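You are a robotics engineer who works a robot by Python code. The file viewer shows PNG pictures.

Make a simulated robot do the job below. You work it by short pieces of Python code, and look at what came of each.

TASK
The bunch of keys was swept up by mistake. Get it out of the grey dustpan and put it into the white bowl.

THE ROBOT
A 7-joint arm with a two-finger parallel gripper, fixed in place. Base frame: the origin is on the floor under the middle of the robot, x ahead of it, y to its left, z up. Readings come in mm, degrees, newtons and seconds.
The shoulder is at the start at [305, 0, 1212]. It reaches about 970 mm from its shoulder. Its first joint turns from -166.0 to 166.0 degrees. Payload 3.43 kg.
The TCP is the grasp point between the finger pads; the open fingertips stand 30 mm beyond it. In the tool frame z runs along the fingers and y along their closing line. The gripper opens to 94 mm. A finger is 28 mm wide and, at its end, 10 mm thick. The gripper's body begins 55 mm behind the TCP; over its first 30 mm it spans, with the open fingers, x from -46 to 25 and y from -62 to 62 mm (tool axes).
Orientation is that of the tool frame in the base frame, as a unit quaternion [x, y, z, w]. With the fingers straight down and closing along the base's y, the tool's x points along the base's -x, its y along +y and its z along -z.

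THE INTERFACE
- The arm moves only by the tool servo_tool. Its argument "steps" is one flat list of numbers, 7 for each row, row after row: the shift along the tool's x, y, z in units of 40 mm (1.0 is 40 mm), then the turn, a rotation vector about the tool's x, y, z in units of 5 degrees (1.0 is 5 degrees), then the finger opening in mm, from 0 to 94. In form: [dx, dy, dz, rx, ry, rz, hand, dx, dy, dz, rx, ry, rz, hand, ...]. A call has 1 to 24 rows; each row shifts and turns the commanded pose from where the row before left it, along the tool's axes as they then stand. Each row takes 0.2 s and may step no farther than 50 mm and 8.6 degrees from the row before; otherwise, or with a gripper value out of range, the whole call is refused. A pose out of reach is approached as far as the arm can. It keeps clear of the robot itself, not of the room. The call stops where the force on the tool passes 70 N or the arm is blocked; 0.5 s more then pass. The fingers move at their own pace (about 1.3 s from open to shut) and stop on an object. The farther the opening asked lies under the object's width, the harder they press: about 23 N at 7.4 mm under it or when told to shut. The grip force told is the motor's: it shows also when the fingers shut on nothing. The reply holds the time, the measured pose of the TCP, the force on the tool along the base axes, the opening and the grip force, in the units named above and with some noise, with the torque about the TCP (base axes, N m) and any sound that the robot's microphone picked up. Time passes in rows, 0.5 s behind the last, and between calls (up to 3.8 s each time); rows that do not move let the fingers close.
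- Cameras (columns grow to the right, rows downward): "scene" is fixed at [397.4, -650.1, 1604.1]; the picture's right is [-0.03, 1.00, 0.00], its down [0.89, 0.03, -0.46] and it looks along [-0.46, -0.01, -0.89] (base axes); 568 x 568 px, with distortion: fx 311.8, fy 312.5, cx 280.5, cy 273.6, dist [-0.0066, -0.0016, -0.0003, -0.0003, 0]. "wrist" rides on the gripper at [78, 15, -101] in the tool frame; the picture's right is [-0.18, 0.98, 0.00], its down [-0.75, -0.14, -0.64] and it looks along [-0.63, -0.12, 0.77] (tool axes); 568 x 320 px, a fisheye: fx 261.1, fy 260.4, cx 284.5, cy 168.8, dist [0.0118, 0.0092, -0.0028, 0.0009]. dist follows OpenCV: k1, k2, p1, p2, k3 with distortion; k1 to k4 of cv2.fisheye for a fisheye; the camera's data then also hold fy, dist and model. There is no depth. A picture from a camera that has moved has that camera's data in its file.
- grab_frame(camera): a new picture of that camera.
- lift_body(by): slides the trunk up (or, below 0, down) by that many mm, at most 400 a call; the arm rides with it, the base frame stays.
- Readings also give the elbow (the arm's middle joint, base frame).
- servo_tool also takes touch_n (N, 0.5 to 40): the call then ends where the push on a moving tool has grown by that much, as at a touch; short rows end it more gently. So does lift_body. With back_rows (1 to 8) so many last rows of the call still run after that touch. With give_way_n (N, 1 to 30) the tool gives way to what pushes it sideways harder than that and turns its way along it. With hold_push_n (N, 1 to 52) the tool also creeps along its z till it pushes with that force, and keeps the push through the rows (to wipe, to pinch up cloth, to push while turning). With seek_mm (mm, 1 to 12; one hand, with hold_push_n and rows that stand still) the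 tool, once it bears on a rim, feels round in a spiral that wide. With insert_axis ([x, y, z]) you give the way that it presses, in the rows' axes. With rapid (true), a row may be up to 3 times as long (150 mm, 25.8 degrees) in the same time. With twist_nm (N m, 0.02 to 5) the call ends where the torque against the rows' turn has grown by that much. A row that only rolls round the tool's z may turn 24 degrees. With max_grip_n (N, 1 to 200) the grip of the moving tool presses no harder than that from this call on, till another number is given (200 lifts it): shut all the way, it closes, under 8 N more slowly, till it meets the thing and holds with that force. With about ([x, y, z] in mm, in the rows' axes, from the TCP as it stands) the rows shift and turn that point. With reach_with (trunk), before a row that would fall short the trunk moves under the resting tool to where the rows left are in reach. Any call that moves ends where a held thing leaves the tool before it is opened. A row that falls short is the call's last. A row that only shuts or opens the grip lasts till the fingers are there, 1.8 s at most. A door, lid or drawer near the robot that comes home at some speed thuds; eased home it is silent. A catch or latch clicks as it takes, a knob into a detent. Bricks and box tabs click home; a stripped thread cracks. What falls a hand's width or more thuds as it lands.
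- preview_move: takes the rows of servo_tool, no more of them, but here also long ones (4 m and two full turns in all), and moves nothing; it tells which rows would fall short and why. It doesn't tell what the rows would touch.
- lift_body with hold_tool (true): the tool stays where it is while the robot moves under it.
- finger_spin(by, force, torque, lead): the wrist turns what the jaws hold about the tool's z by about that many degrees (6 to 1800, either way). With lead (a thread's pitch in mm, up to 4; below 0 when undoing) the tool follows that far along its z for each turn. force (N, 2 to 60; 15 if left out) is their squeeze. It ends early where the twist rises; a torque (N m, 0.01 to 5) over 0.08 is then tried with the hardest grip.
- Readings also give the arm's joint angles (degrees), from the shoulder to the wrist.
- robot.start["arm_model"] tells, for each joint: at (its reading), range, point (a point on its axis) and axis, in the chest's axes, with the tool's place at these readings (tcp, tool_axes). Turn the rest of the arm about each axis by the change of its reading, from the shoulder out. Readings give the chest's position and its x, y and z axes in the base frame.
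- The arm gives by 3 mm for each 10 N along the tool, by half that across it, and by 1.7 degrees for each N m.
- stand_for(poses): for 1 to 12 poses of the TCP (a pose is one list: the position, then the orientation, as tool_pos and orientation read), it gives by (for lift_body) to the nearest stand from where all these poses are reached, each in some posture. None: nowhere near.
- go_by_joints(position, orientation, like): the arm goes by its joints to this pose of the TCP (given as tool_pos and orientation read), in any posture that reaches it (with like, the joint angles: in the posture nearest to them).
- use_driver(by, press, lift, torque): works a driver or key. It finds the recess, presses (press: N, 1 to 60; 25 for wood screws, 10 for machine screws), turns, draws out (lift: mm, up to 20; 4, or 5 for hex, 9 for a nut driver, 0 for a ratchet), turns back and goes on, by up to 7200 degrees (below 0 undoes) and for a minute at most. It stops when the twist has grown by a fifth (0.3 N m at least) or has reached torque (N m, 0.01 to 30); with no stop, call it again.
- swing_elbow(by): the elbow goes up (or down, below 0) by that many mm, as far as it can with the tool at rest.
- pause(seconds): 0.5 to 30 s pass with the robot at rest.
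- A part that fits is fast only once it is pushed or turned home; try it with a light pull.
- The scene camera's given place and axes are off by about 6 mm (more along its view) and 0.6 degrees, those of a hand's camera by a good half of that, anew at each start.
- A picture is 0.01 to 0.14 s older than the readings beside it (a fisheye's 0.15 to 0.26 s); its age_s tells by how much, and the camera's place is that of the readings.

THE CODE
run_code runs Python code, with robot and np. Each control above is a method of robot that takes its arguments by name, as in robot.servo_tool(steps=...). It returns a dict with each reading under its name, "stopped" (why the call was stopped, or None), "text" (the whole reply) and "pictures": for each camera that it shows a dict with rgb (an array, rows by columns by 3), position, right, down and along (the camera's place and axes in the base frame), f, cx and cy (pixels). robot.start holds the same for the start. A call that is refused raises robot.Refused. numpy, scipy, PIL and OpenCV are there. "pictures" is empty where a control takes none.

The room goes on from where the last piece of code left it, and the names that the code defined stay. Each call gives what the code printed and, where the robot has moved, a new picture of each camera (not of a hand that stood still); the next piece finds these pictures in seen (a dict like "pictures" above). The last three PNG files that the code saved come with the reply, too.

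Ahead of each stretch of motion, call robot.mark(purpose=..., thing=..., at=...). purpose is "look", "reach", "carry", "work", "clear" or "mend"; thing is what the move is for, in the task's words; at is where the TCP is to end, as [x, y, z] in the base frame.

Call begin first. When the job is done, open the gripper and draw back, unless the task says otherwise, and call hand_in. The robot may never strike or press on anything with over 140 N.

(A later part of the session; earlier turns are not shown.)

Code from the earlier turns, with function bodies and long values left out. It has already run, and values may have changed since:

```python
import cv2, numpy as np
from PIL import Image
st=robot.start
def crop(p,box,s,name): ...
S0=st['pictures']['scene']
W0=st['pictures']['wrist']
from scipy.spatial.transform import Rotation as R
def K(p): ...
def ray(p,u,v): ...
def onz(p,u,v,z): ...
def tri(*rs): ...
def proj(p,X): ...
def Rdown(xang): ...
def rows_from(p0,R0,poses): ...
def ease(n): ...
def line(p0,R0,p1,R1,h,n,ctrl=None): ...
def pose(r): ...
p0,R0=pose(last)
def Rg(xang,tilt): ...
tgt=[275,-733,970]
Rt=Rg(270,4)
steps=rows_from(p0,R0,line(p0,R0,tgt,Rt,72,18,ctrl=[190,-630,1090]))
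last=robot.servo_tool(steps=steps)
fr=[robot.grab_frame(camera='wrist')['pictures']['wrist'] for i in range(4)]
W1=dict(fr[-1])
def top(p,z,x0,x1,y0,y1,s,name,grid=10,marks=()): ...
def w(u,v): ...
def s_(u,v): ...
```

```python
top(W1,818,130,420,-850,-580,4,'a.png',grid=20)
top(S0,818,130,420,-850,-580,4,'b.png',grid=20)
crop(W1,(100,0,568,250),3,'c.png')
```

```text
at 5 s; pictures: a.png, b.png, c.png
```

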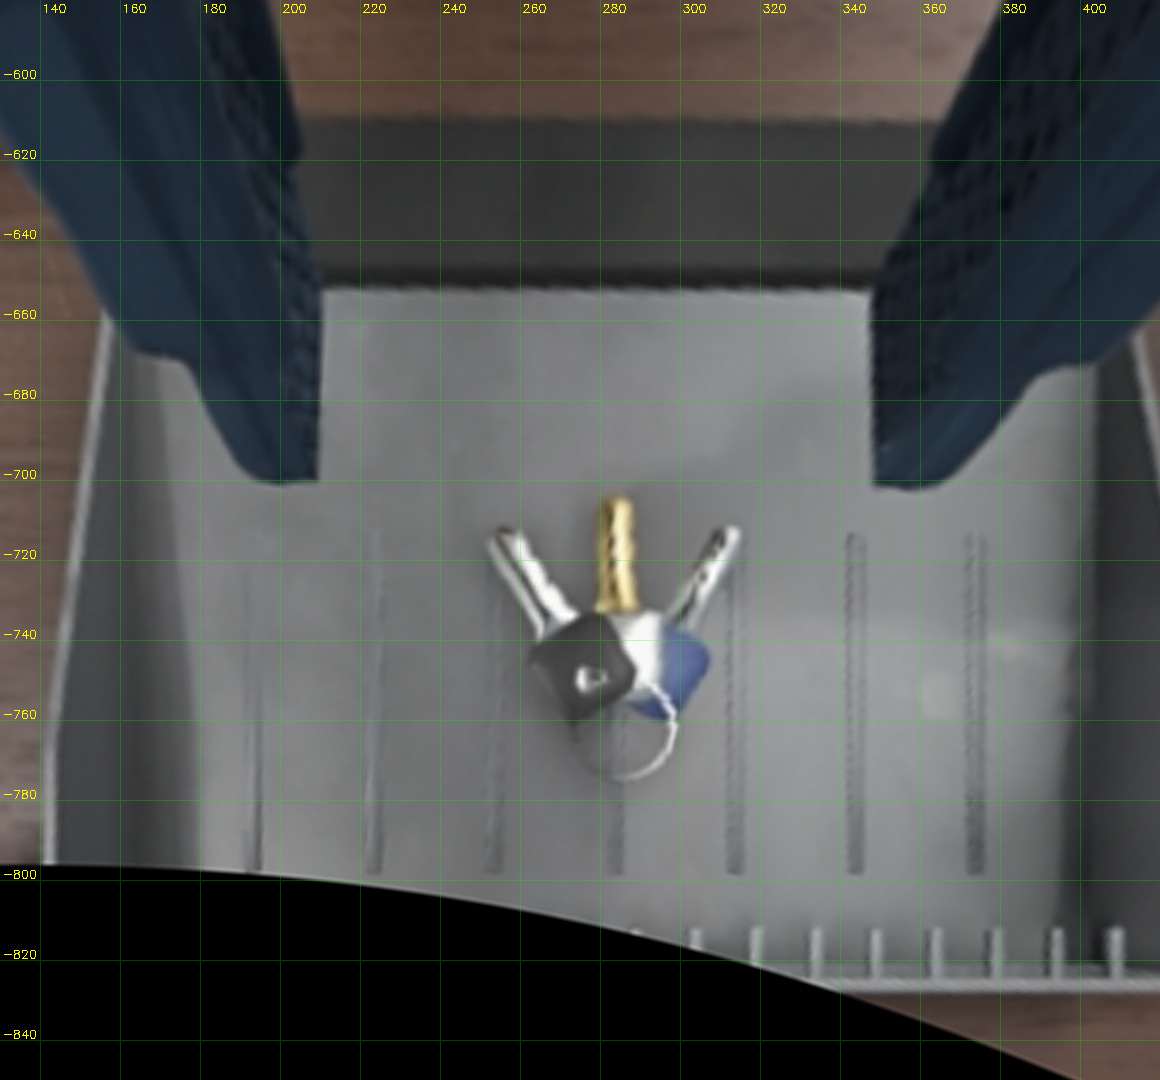

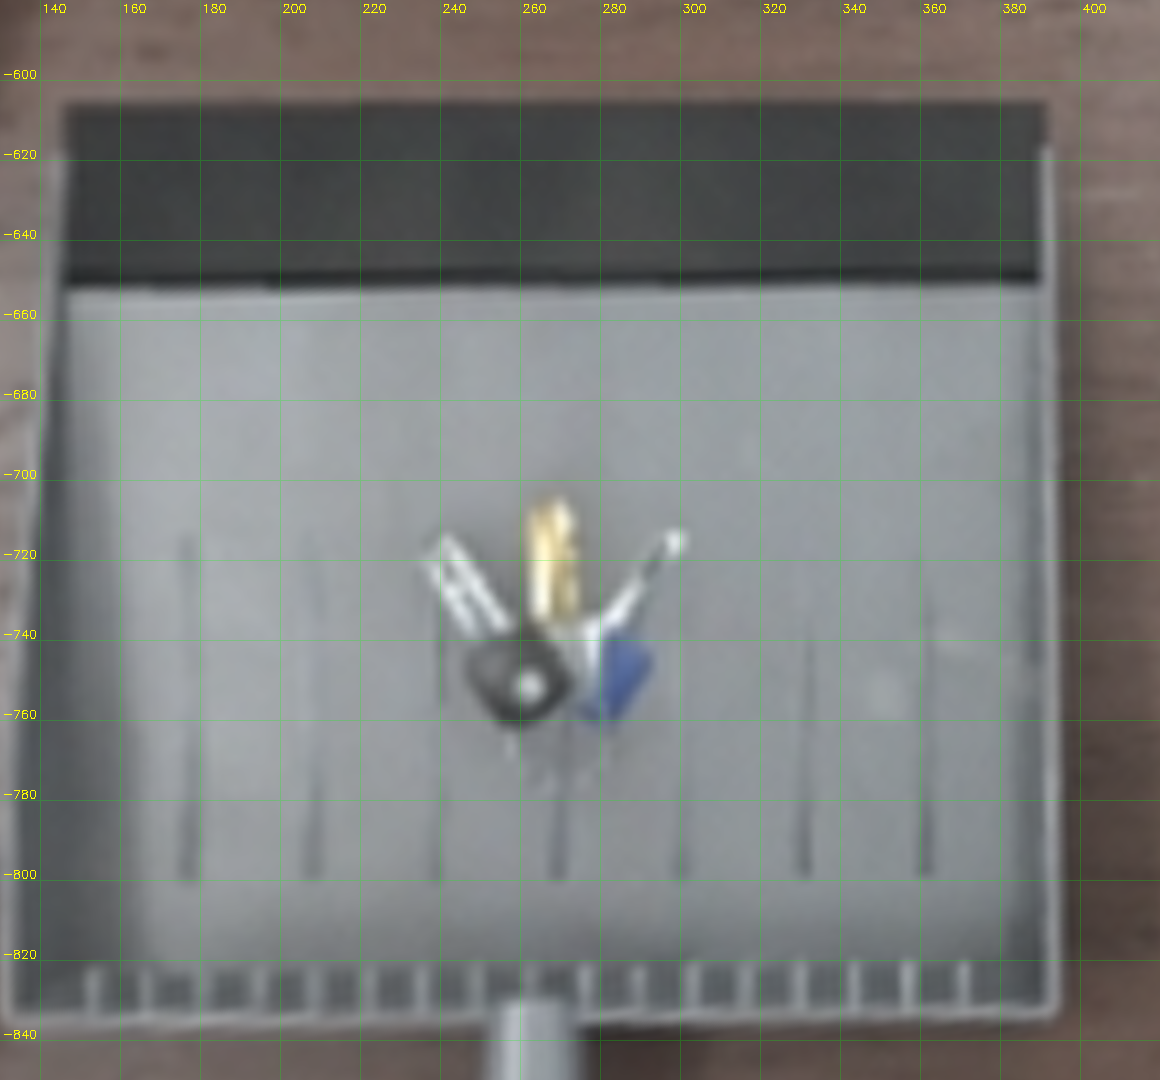

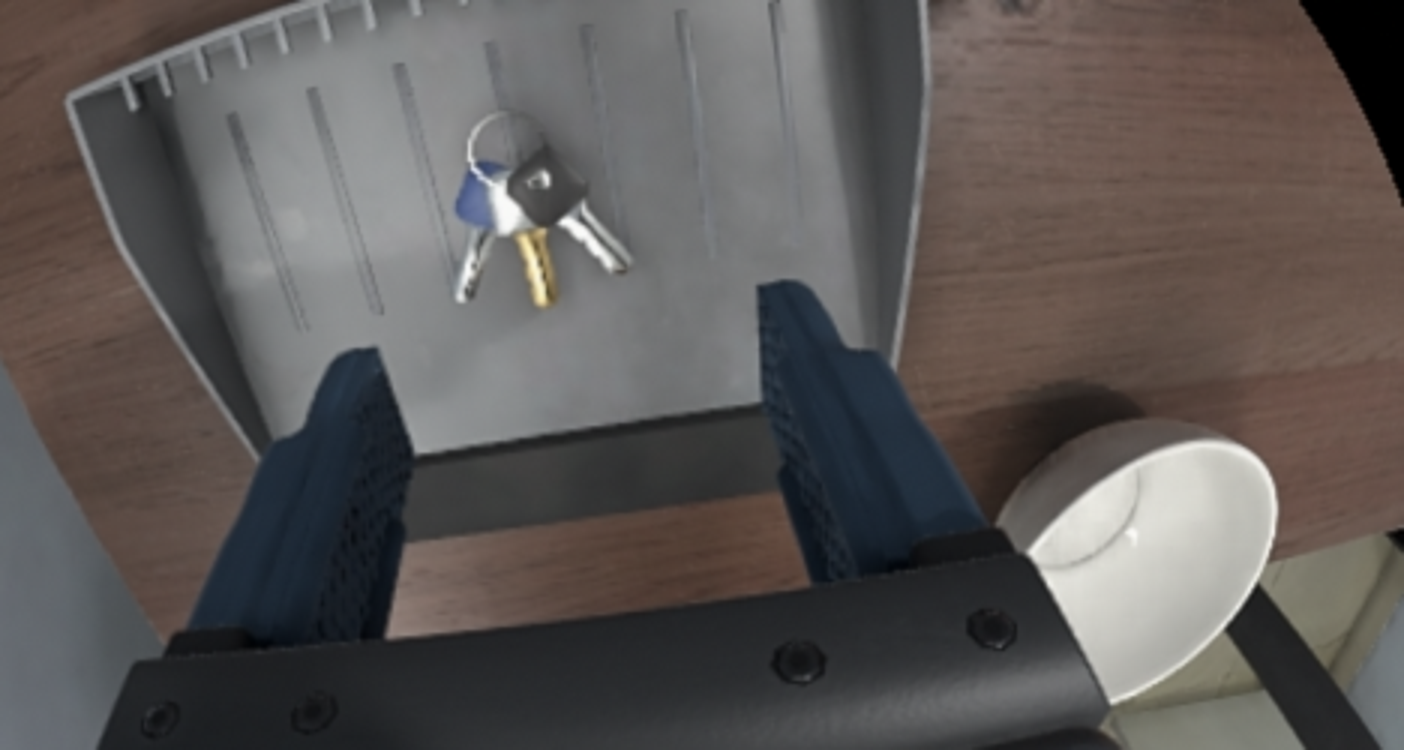

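```python
crop(W1,(190,100,260,170),10,'a.png')
crop(W1,(335,80,405,150),10,'b.png')
im=np.hstack([np.array(Image.fromarray(W0['rgb']).crop(b).resize((700,700),Image.BICUBIC)) for b in [(175,105,245,175),(350,80,420,150)]]); Image.fromarray(im).save('c.png')
```

```text
at 5 s; pictures: a.png, b.png, c.png
```

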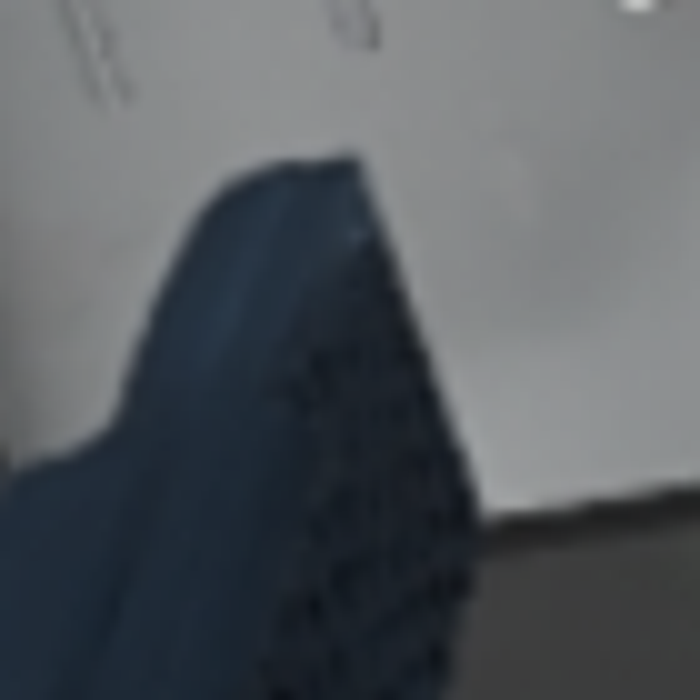

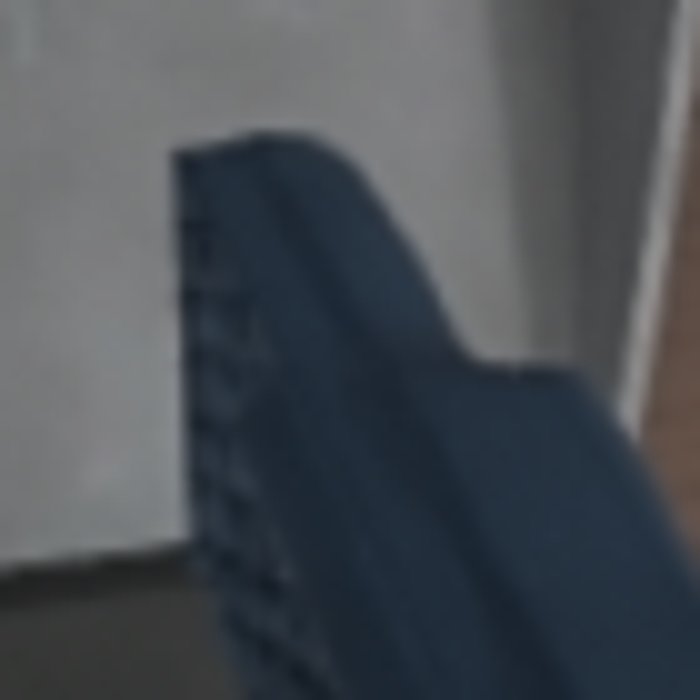

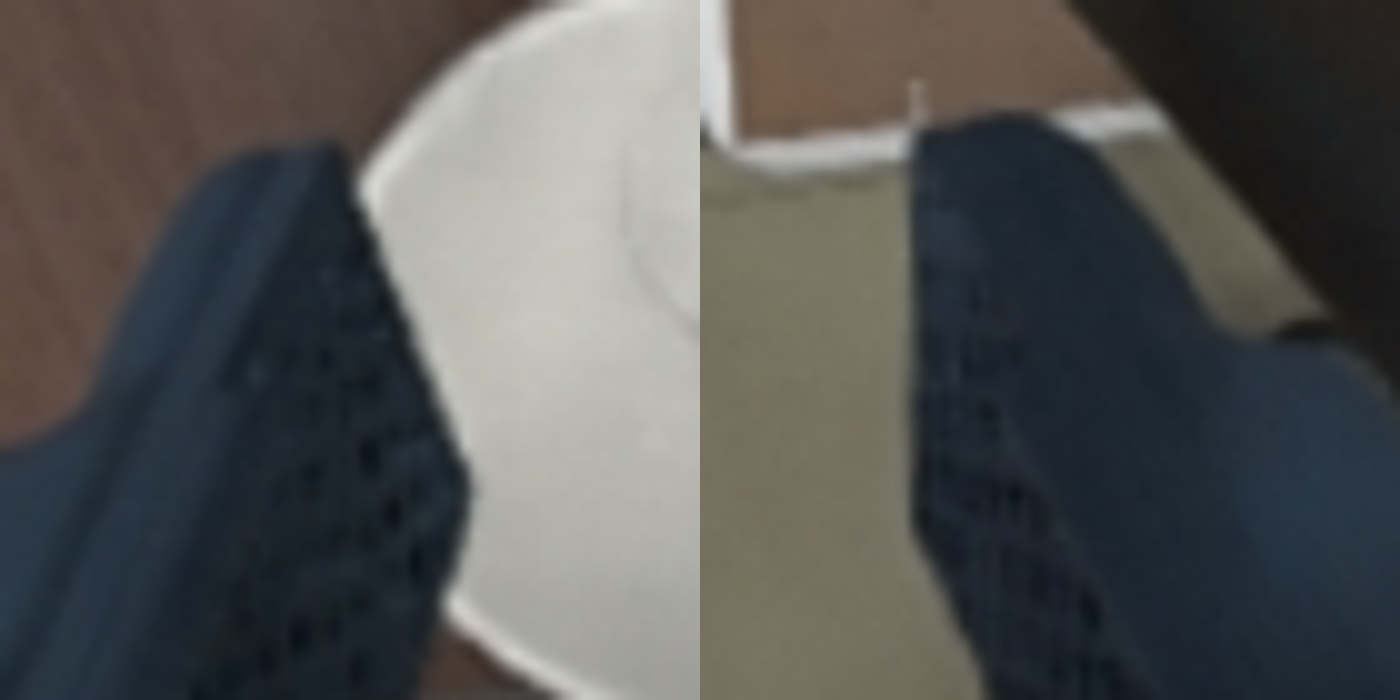

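```python
from scipy.optimize import least_squares
P0,R0_=pose(st); P1,R1_=pose(last)
def camR(p): return np.stack([p['right'],p['down'],p['along']],1)
def orth(M): return R.from_matrix(M).as_matrix()
Mc=orth(R1_.as_matrix().T@camR(W1)); tc=R1_.inv().apply(W1['position']-P1)
print(tc,R0_.inv().apply(W0['position']-P0)); print(Mc*100)
WT=dict(W1,position=tc,right=Mc[:,0],down=Mc[:,1],along=Mc[:,2])
fing=[((14,-36.05,30),(225.4,115.0)),((-14,-36.05,30),(237.6,151.5)),((14,36.05,30),(351.8,94.6)),((-14,36.05,30),(353.7,135.5)),
      ((14,-46.9,30),(208.3,119.2)),((-14,-46.9,30),(221.7,153.2)),((14,46.9,30),(370.9,92.5)),((-14,46.9,30),(370.9,132))]
for X,uv in fing: print(X,uv,proj(WT,X),onz(WT,*uv,30))
def adj(p,d):
    M=orth(camR(p)); M2=M@R.from_rotvec(np.radians(d[3:])).as_matrix()
    return dict(p,position=p['position']+M@d[:3],right=M2[:,0],down=M2[:,1],along=M2[:,2])
def g(p,x,y,z): return tuple(proj(p,[x,y,z])[0])
def A(p,u,v): return g(p,130+u/4,-580-v/4,818)
obs={
'r0':{'W1':A(W1,252,872),'S':A(S0,190,883)},
'r1':{'W1':A(W1,373,873),'S':A(S0,313,881)},
'r3':{'W1':A(W1,615,874),'S':A(S0,558,880)},
'r4':{'W1':A(W1,736,874),'S':A(S0,682,879)},
'r5':{'W1':A(W1,856,874),'S':A(S0,805,878)},
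'r6':{'W1':A(W1,977,874),'S':A(S0,927,877)},
'spot':{'W1':A(W1,938,703),'S':A(S0,886,692)},
'hole':{'W1':A(W1,591,677),'S':A(S0,529,685)},
'tip2':{'W1':A(W1,617,498),'S':A(S0,551,500)},
'tip3':{'W1':A(W1,732,528),'S':A(S0,677,534)},
'tip1':{'W1':A(W1,499,533),'S':A(S0,433,548)},
'bluec':{'W1':A(W1,710,660),'S':A(S0,653,662)},
'blackc':{'W1':A(W1,530,660),'S':A(S0,465,668)},
'brown':{'W0':(40+485/8-.5,641/8-.5),'S':(200+298/12-.5,180+620/12-.5)},
'black':{'W0':(40+268/8-.5,216/8-.5),'S':(200+305/12-.5,180+258/12-.5)},
'bowlb':{'W0':(190+472/7-.5,85+280/7-.5),'S':(140+858/5-.5,230+287/5-.5)},
'pancorner':{'W1':(100+70/3-.5,98/3-.5),'S':(140+303/5-.5,230+996/5-.5)},
}
cams={'W0':W0,'W1':W1,'S':S0}
def BA():
    names=list(obs); X0=[tri(*[ray(cams[c],*uv) for c,uv in obs[n].items()])[0] for n in names]
    def res(v):
        dw,ds=v[:6],v[6:12]; C={c:adj(p,ds if c=='S' else dw) for c,p in cams.items()}
        r=list(dw/np.array([2.5,2.5,3,.3,.3,.3]))+list(ds/np.array([5,5,8,.5,.5,.5]))
        T=adj(WT,dw)
        for X,uv in fing: r+=list((proj(T,X)[0]-uv)/np.array([0.7,2.0]))
        for i,n in enumerate(names):
            for c,uv in obs[n].items(): r+=list((proj(C[c],v[12+3*i:15+3*i])[0]-uv)/(0.5 if c=='S' else 0.7))
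        return np.array(r)
    s=least_squares(res,np.r_[np.zeros(12),np.ravel(X0)],loss='soft_l1')
    print('dw',s.x[:6],'ds',s.x[6:12],'cost',s.cost)
    pts={n:s.x[12+3*i:15+3*i] for i,n in enumerate(names)}
    for n in names: print(n,pts[n])
    print(res(s.x))
    return s.x[:6],s.x[6:12],pts
dw,ds,pts=BA()
```

```text
[  76.6   15.7 -100. ] [  78.2   14.5 -102.4]
[[-18.5 -75.4 -63.1]
 [ 98.3 -14.2 -11.8]
 [ -0.1 -64.2  76.7]]
(14, -36.05, 30) (225.4, 115.0) [[216.2 118.8]] [ 15.2 -30.   30. ]
(-14, -36.05, 30) (237.6, 151.5) [[230.6 156.6]] [-11.  -30.4  30. ]
(14, 36.05, 30) (351.8, 94.6) [[342.2  97.3]] [14.9 41.5 30. ]
(-14, 36.05, 30) (353.7, 135.5) [[345.2 139.1]] [-12.3  41.4  30. ]
(14, -46.9, 30) (208.3, 119.2) [[199.4 122.4]] [ 14.8 -40.8  30. ]
(-14, -46.9, 30) (221.7, 153.2) [[214.9 159.2]] [-10.3 -40.9  30. ]
(14, 46.9, 30) (370.9, 92.5) [[361.4  94.9]] [14.8 52.4 30. ]
(-14, 46.9, 30) (370.9, 132) [[362.5 136.6]] [-11.4  52.2  30. ]
dw [-5.4  2.1  0.6 -0.   0.1 -0.2] ds [-0.1  5.2  2.1 -1.1  0.  -0. ] cost 9.270825116320017
r0 [ 200.  -797.3  822.5]
r1 [ 229.5 -797.3  819.5]
r3 [ 289.8 -797.3  819. ]
r4 [ 320.3 -797.2  818. ]
r5 [ 350.7 -797.1  817.1]
r6 [ 381.1 -797.   817.4]
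spot [ 371.5 -753.1  815.4]
hole [ 283.3 -748.8  822.4]
tip2 [ 289.4 -703.8  820.7]
tip3 [ 318.7 -711.3  820.1]
tip1 [ 260.5 -714.7  826.3]
bluec [ 313.3 -743.6  818.7]
blackc [ 268.1 -744.7  823. ]
brown [-101.2 -827.   840.1]
black [-210.5 -837.1  840.2]
bowlb [  61.1 -576.7  825.6]
pancorner [ 411.9 -820.5  859.8]
[-2.2  0.8  0.2 -0.2  0.3 -0.8 -0.   1.   0.3 -2.3  0.1 -0.1 -0.6 -0.3
  1.2  0.6 -0.  -0.3 -0.   0.2 -0.8 -0.6  1.1  1.1 -0.4 -0.4 -0.2  0.8
 -0.1  0.   0.  -0.2 -0.1 -0.   0.1 -0.2 -0.1 -0.1  0.1 -0.1 -0.1 -0.1
  0.3 -0.1 -0.2 -0.2  0.4 -0.1 -0.2 -0.2  0.3 -0.1  0.6  0.4 -1.3  0.5
  0.   0.  -0.   0.   0.5  0.2 -0.4  0.8 -0.5 -0.2  0.5 -0.6  0.   0.
 -0.   0.1 -0.  -0.   0.  -0.   0.2  0.1 -0.2  0.4 -0.  -0.   0.   0.
 -0.  -0.   0.   0.   0.2  0.  -0.2 -0.1  0.   0.  -0.   0. ]
at 5 s; pictures: none, as the robot has not moved
```

```python
p0,R0=pose(last)
for tilt in (0,1.5,2.5,4):
    Rt=Rg(270,tilt); G=np.array([290.5,-744,810])-Rt.apply([0,0,30]); pre=G+[0,0,42]
    for e in (0,5):
        s=rows_from(p0,R0,line(p0,R0,pre,Rt,66,7)+[(G+[0,-e,0],Rt,66)])
        print(tilt,e,G,robot.preview_move(steps=s)['text'][:120])
```

```text
0 0 [ 290.5 -744.   840. ] every row is in reach
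0 5 [ 290.5 -744.   840. ] every row is in reach
1.5 0 [ 290.5 -743.2  840. ] every row is in reach
1.5 5 [ 290.5 -743.2  840. ] every row is in reach
2.5 0 [ 290.5 -742.7  840. ] every row is in reach
2.5 5 [ 290.5 -742.7  840. ] every row is in reach
4 0 [ 290.5 -741.9  839.9] every row is in reach
4 5 [ 290.5 -741.9  839.9] every row is in reach
at 5 s; pictures: scene, wrist
```

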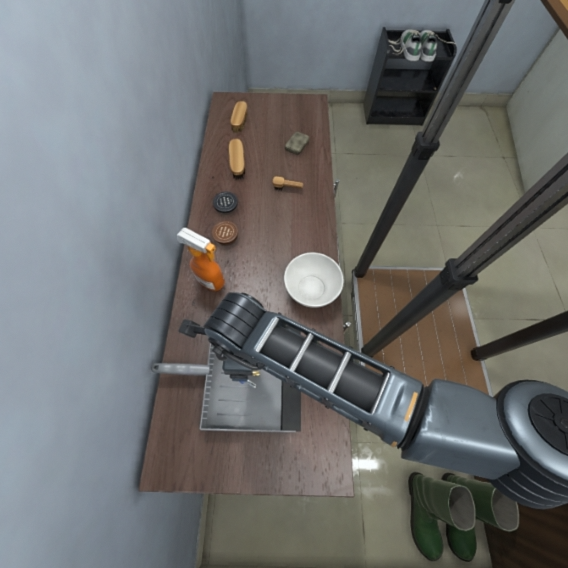

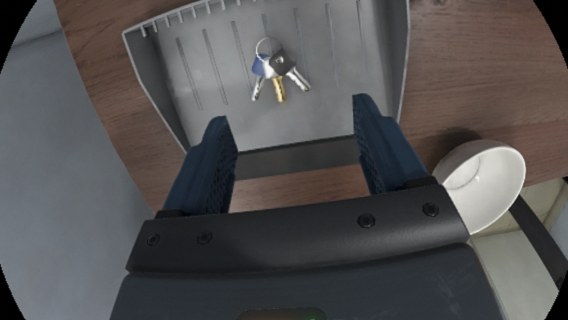

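```python
Rt=Rg(270,1.5); pre=np.array([290.5,-743.2,872])
robot.mark(purpose="reach",thing="bunch of keys",at=[290.5,-743,846])
last=robot.servo_tool(steps=rows_from(p0,R0,line(p0,R0,pre,Rt,66,7,ctrl=[288,-742,930])))
print(last['text'])
fr=[robot.grab_frame(camera='wrist') for i in range(3)]
print(fr[-1]['text'])
W2=dict(fr[-1]['pictures']['wrist']); W2['rgb']=np.mean([f['pictures']['wrist']['rgb'] for f in fr],0).astype(np.uint8)
print(W2['position'])
top(adj(W2,dw),818,240,340,-810,-690,8,'a.png')
top(adj(W1,dw),818,240,340,-810,-690,8,'b.png')
crop(W2,(170,20,410,190),5,'c.png')
```

```text
time: 7.4
tool_pos: [290.9, -744.4, 872.1]
orientation: [0.709, -0.705, 0.009, 0.01]
ft_force: [0.2, 0.1, -1.0]
torque: [0.0, 0.0, 0.01]
width: 65.9
grasp_force: 0.0
joint angles: [75.7, 85.0, 109.6, 34.3, 76.9, 73.4, -19.5]
elbow: [368.6, -400.4, 1165.6]
joints allow a turn about the tool's z of: [190.0, -150.0]
trunk travel left (down, up): [-327.0, 163.0]
chest position: [305.8, -0.8, 1210.8]
chest axes: [[1.0, 0.0, -0.0011], [0.0, 1.0, 0.0012], [0.0011, -0.0012, 1.0]]
taken
[ 275.4 -819.3  975.1]
at 7 s; pictures: scene, wrist, a.png, b.png, c.png
```

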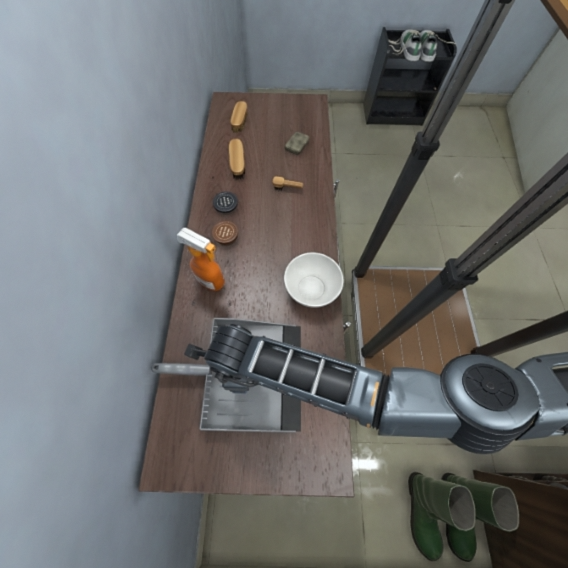

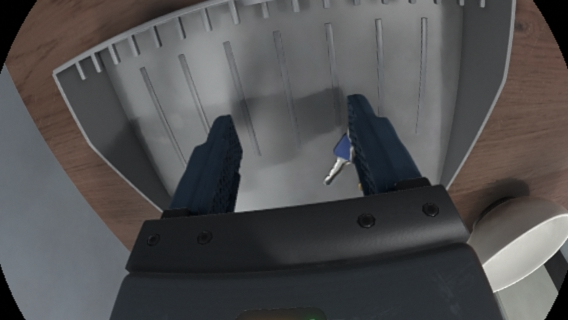

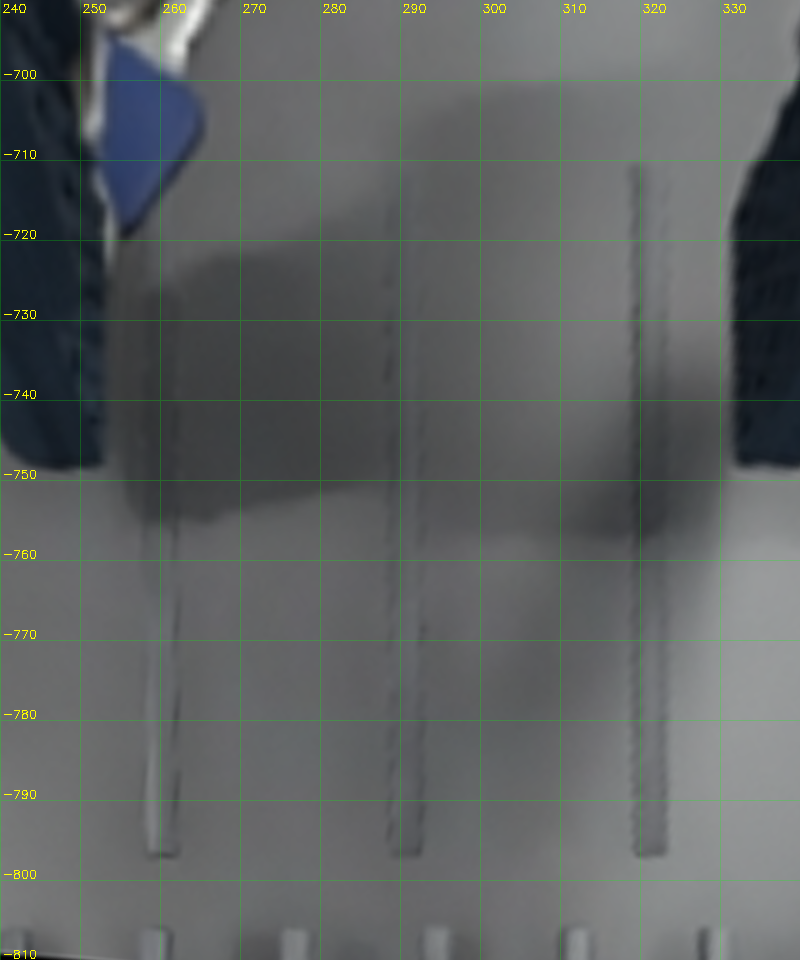

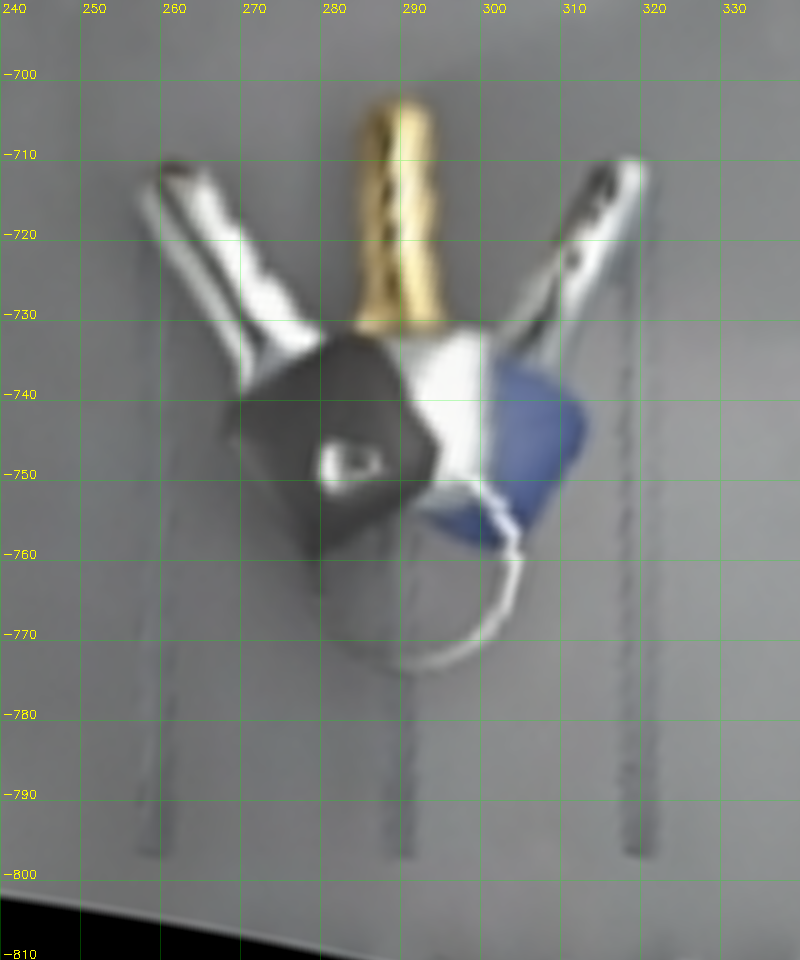

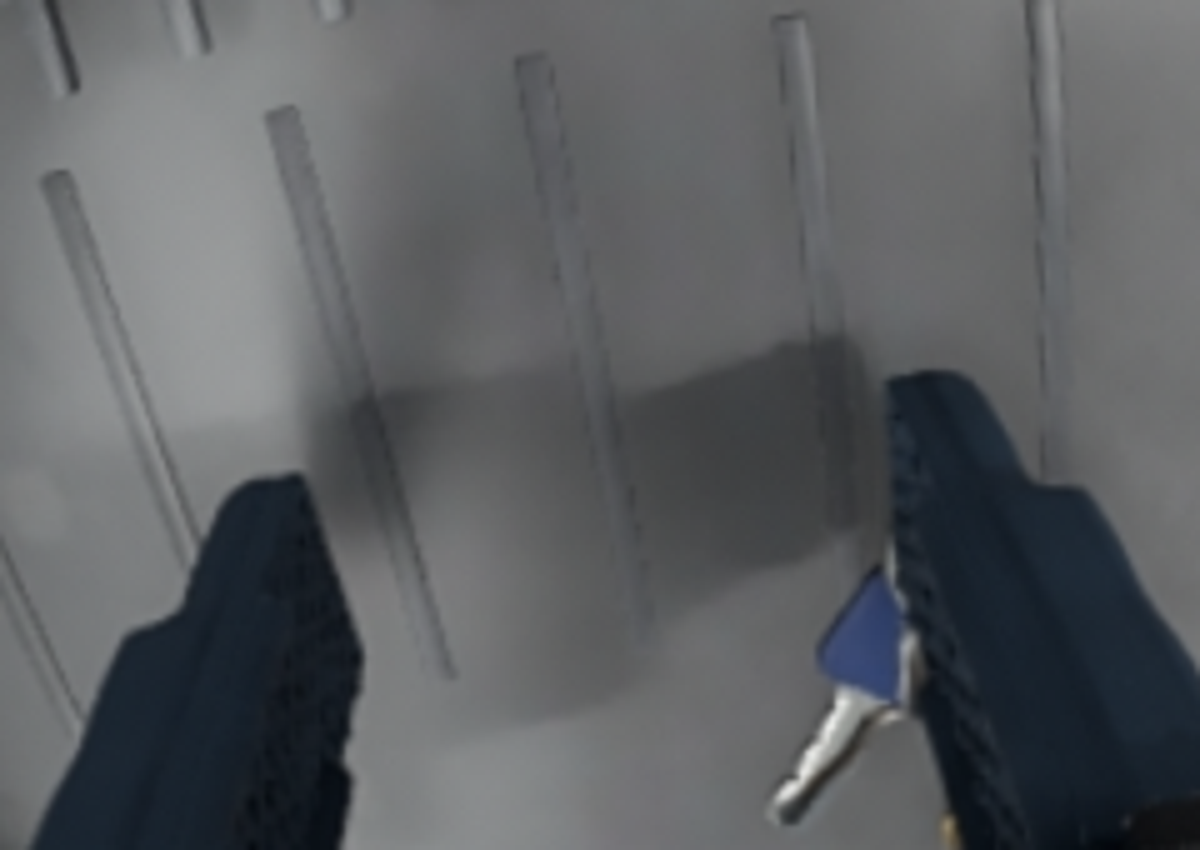

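```python
def look(n=3):
    fr=[robot.grab_frame(camera='wrist')['pictures']['wrist'] for i in range(n)]
    W=dict(fr[-1]); W['rgb']=np.mean([f['rgb'] for f in fr],0).astype(np.uint8); return W
W2b=look()
top(adj(W2b,dw),820,190,310,-750,-640,8,'a.png')
S2=robot.grab_frame(camera='scene')['pictures']['scene']
crop(S2,(170,300,320,450),6,'b.png')
print(np.abs(W2b['rgb'].astype(int)-W2['rgb'])[120:200,310:380].max())
```

```text
5
at 7 s; pictures: a.png, b.png
```

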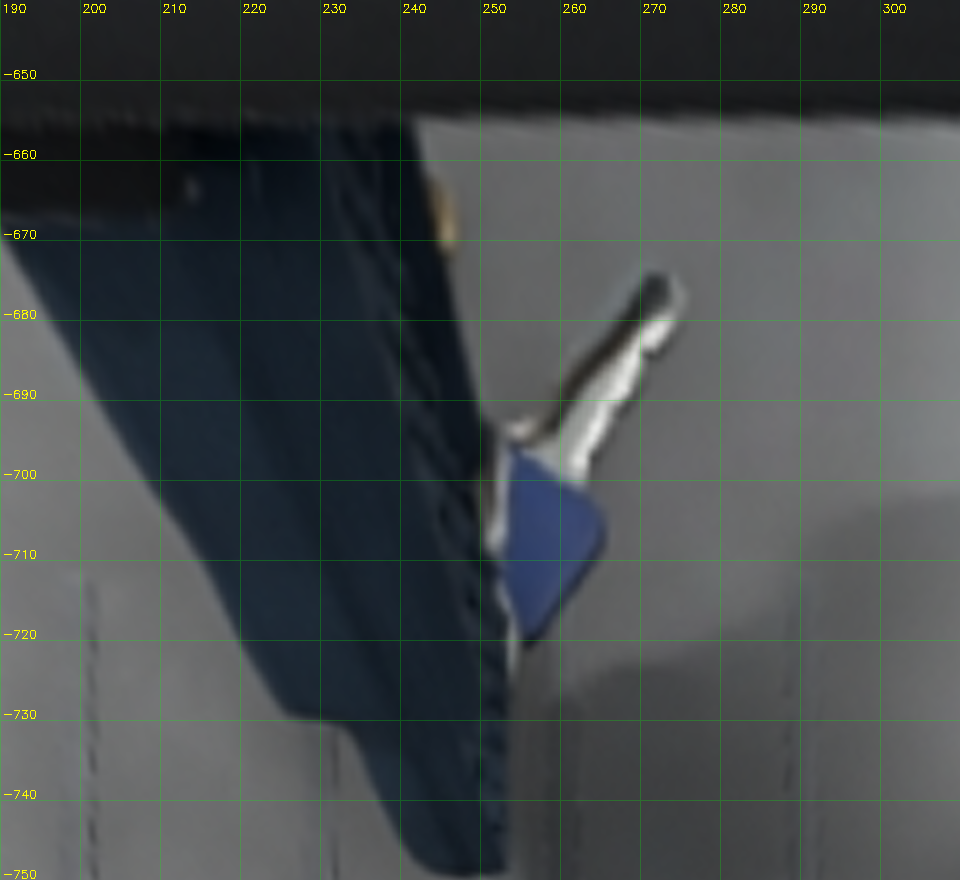

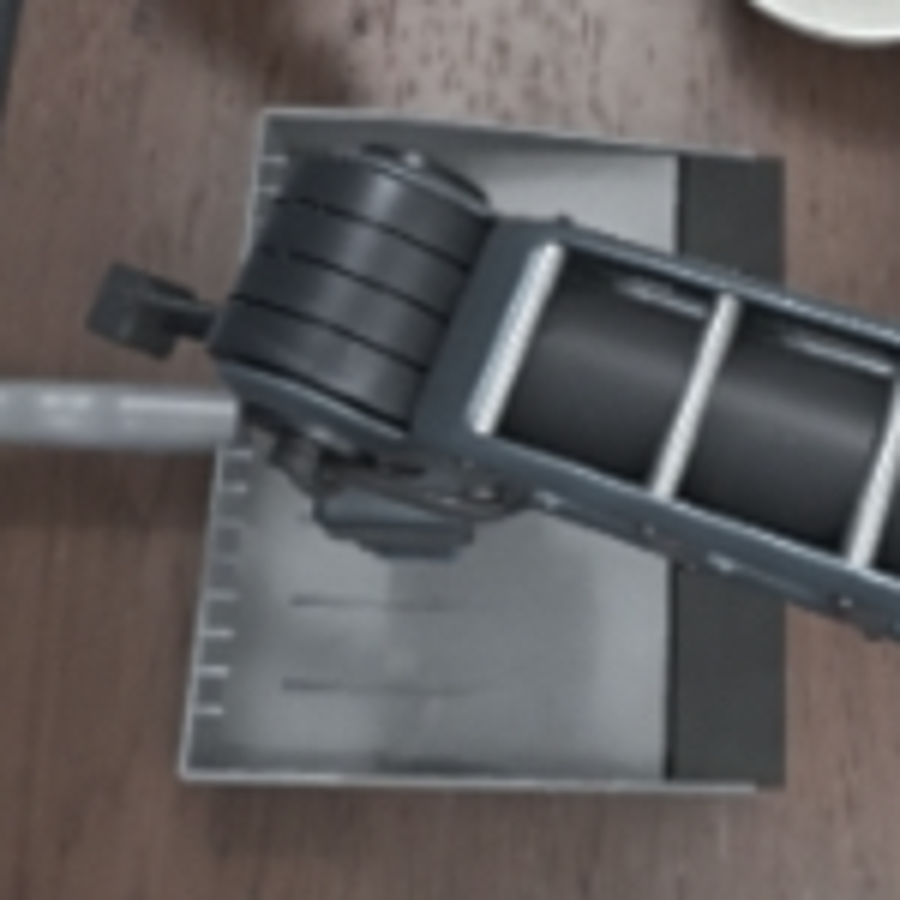

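```python
p0,R0=pose(last)
Rt=Rg(266,0); pre=np.array([243,-704.5,870])
robot.mark(purpose="reach",thing="bunch of keys",at=[243,-704.5,848])
last=robot.servo_tool(steps=rows_from(p0,R0,line(p0,R0,pre,Rt,66,5)))
print(last['text'])
W3=look()
top(adj(W3,dw),821,190,310,-760,-650,8,'a.png',marks=[last['tool_pos']])
crop(W3,(190,50,390,200),5,'c.png')
```

```text
time: 8.9
tool_pos: [242.0, -702.6, 869.1]
orientation: [-0.681, 0.732, -0.001, 0.001]
ft_force: [-0.8, -0.5, -0.7]
torque: [-0.02, -0.02, 0.01]
width: 65.9
grasp_force: 0.0
joint angles: [72.3, 87.4, 111.1, 51.8, 78.9, 71.9, -28.9]
elbow: [394.0, -395.1, 1181.2]
joints allow a turn about the tool's z of: [200.0, -150.0]
trunk travel left (down, up): [-327.0, 163.0]
chest position: [305.8, -0.9, 1210.8]
chest axes: [[1.0, 0.0, -0.0011], [0.0, 1.0, 0.0012], [0.0011, -0.0012, 1.0]]
at 9 s; pictures: scene, wrist, a.png, c.png
```

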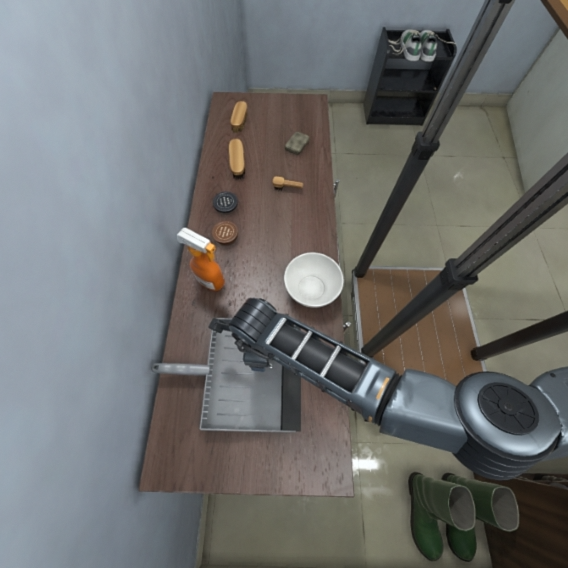

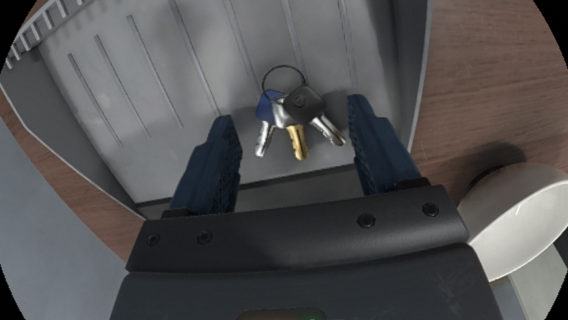

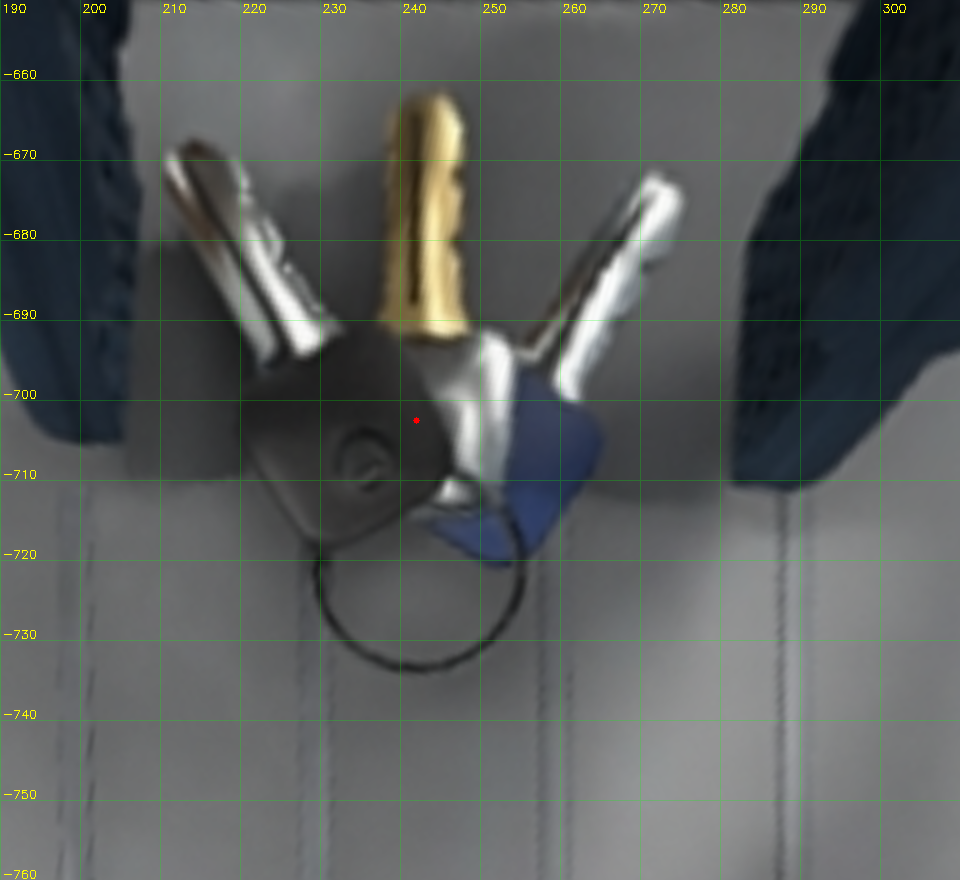

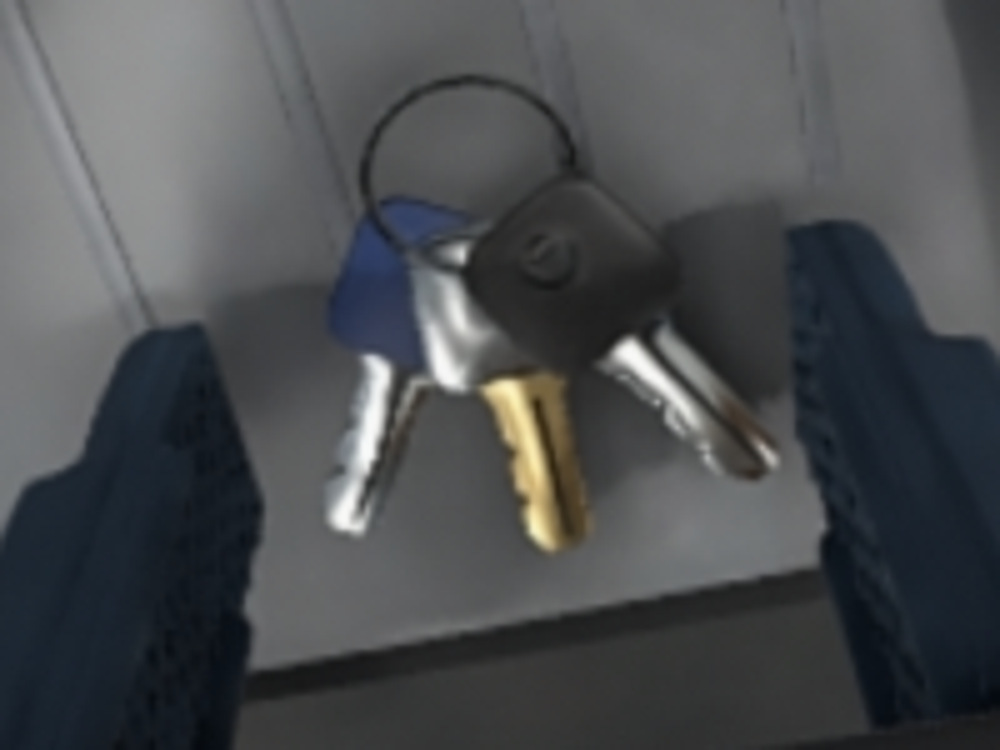

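```python
p0,R0=pose(last)
Rt=Rg(267.5,0)
ps=line(p0,R0,[242.6,-704,852],Rt,66,4)+[(np.array([242.6,-704,852-1.25*i]),Rt,66) for i in range(1,9)]
last=robot.servo_tool(steps=rows_from(p0,R0,ps),touch_n=3)
print(last['text'])
W4=look()
top(adj(W4,dw),821,190,310,-760,-650,8,'a.png',marks=[last['tool_pos']])
crop(W4,(190,50,390,200),5,'c.png')
```

```text
time: 10.5
tool_pos: [243.9, -703.7, 854.5]
orientation: [-0.692, 0.722, -0.001, 0.0]
ft_force: [-1.3, -0.1, 0.3]
torque: [-0.01, 0.0, 0.01]
width: 65.9
grasp_force: 0.0
joint angles: [72.7, 86.0, 111.4, 50.3, 79.2, 71.0, -29.4]
elbow: [390.3, -392.6, 1168.1]
joints allow a turn about the tool's z of: [200.0, -140.0]
trunk travel left (down, up): [-327.0, 163.0]
chest position: [305.8, -0.8, 1210.7]
chest axes: [[1.0, 0.0, -0.0011], [0.0, 1.0, 0.0011], [0.0011, -0.0011, 1.0]]
stopped in row 6: the force on the tool changed by as much as was asked; the commanded pose now lies on the row's line, as far along as the tool got
at 11 s; pictures: scene, wrist, a.png, c.png
```

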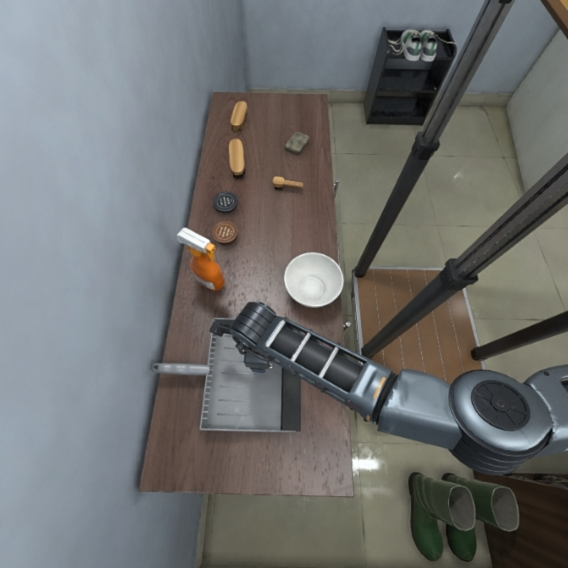

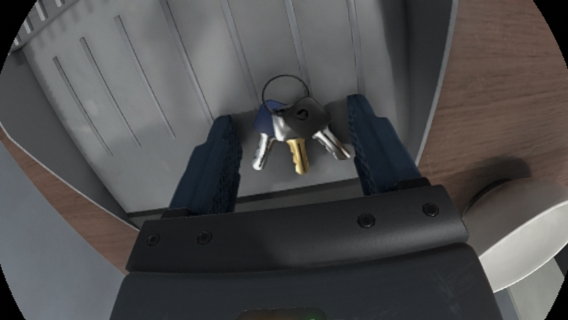

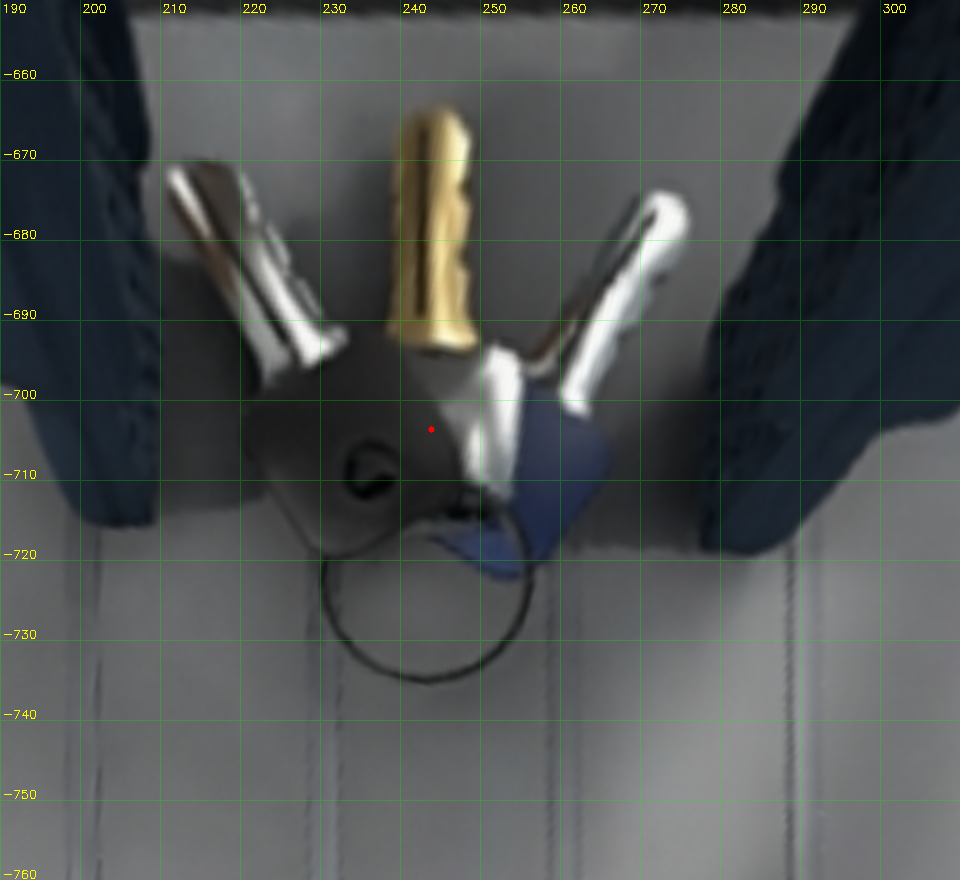

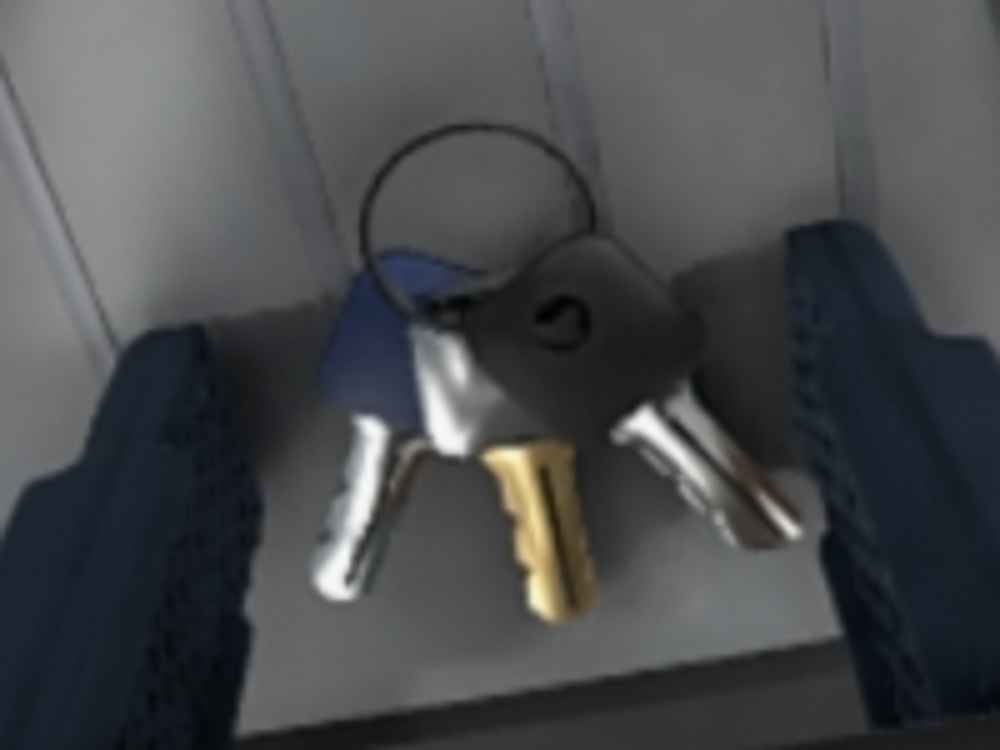

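```python
def rect(p,z,x0,x1,y0,y1,s):
    xs=np.arange(x0,x1,1/s); ys=np.arange(y1,y0,-1/s)
    X,Y=np.meshgrid(xs,ys); uv=proj(p,np.stack([X.ravel(),Y.ravel(),np.full(X.size,z)],1)).reshape(X.shape+(2,)).astype(np.float32)
    return cv2.remap(p['rgb'],uv[...,0],uv[...,1],cv2.INTER_CUBIC)
for z,name in ((824.5,'a.png'),(820,'b.png')):
    ims=[rect(adj(W,dw),z,190,392,-803,-770,6) for W in (W1,W2,W3,W4)]
    im=np.clip((np.vstack(ims).astype(float)-70)*3,0,255).astype(np.uint8)
    Image.fromarray(im).save(name)
print([W['position'] for W in (W1,W2,W3,W4)])
```

```text
[array([ 258.9, -803. , 1078.2]), array([ 275.4, -819.3,  975.1]), array([ 220.3, -779. ,  970.2]), array([ 224.2, -781.2,  955.2])]
at 11 s; pictures: a.png, b.png
```

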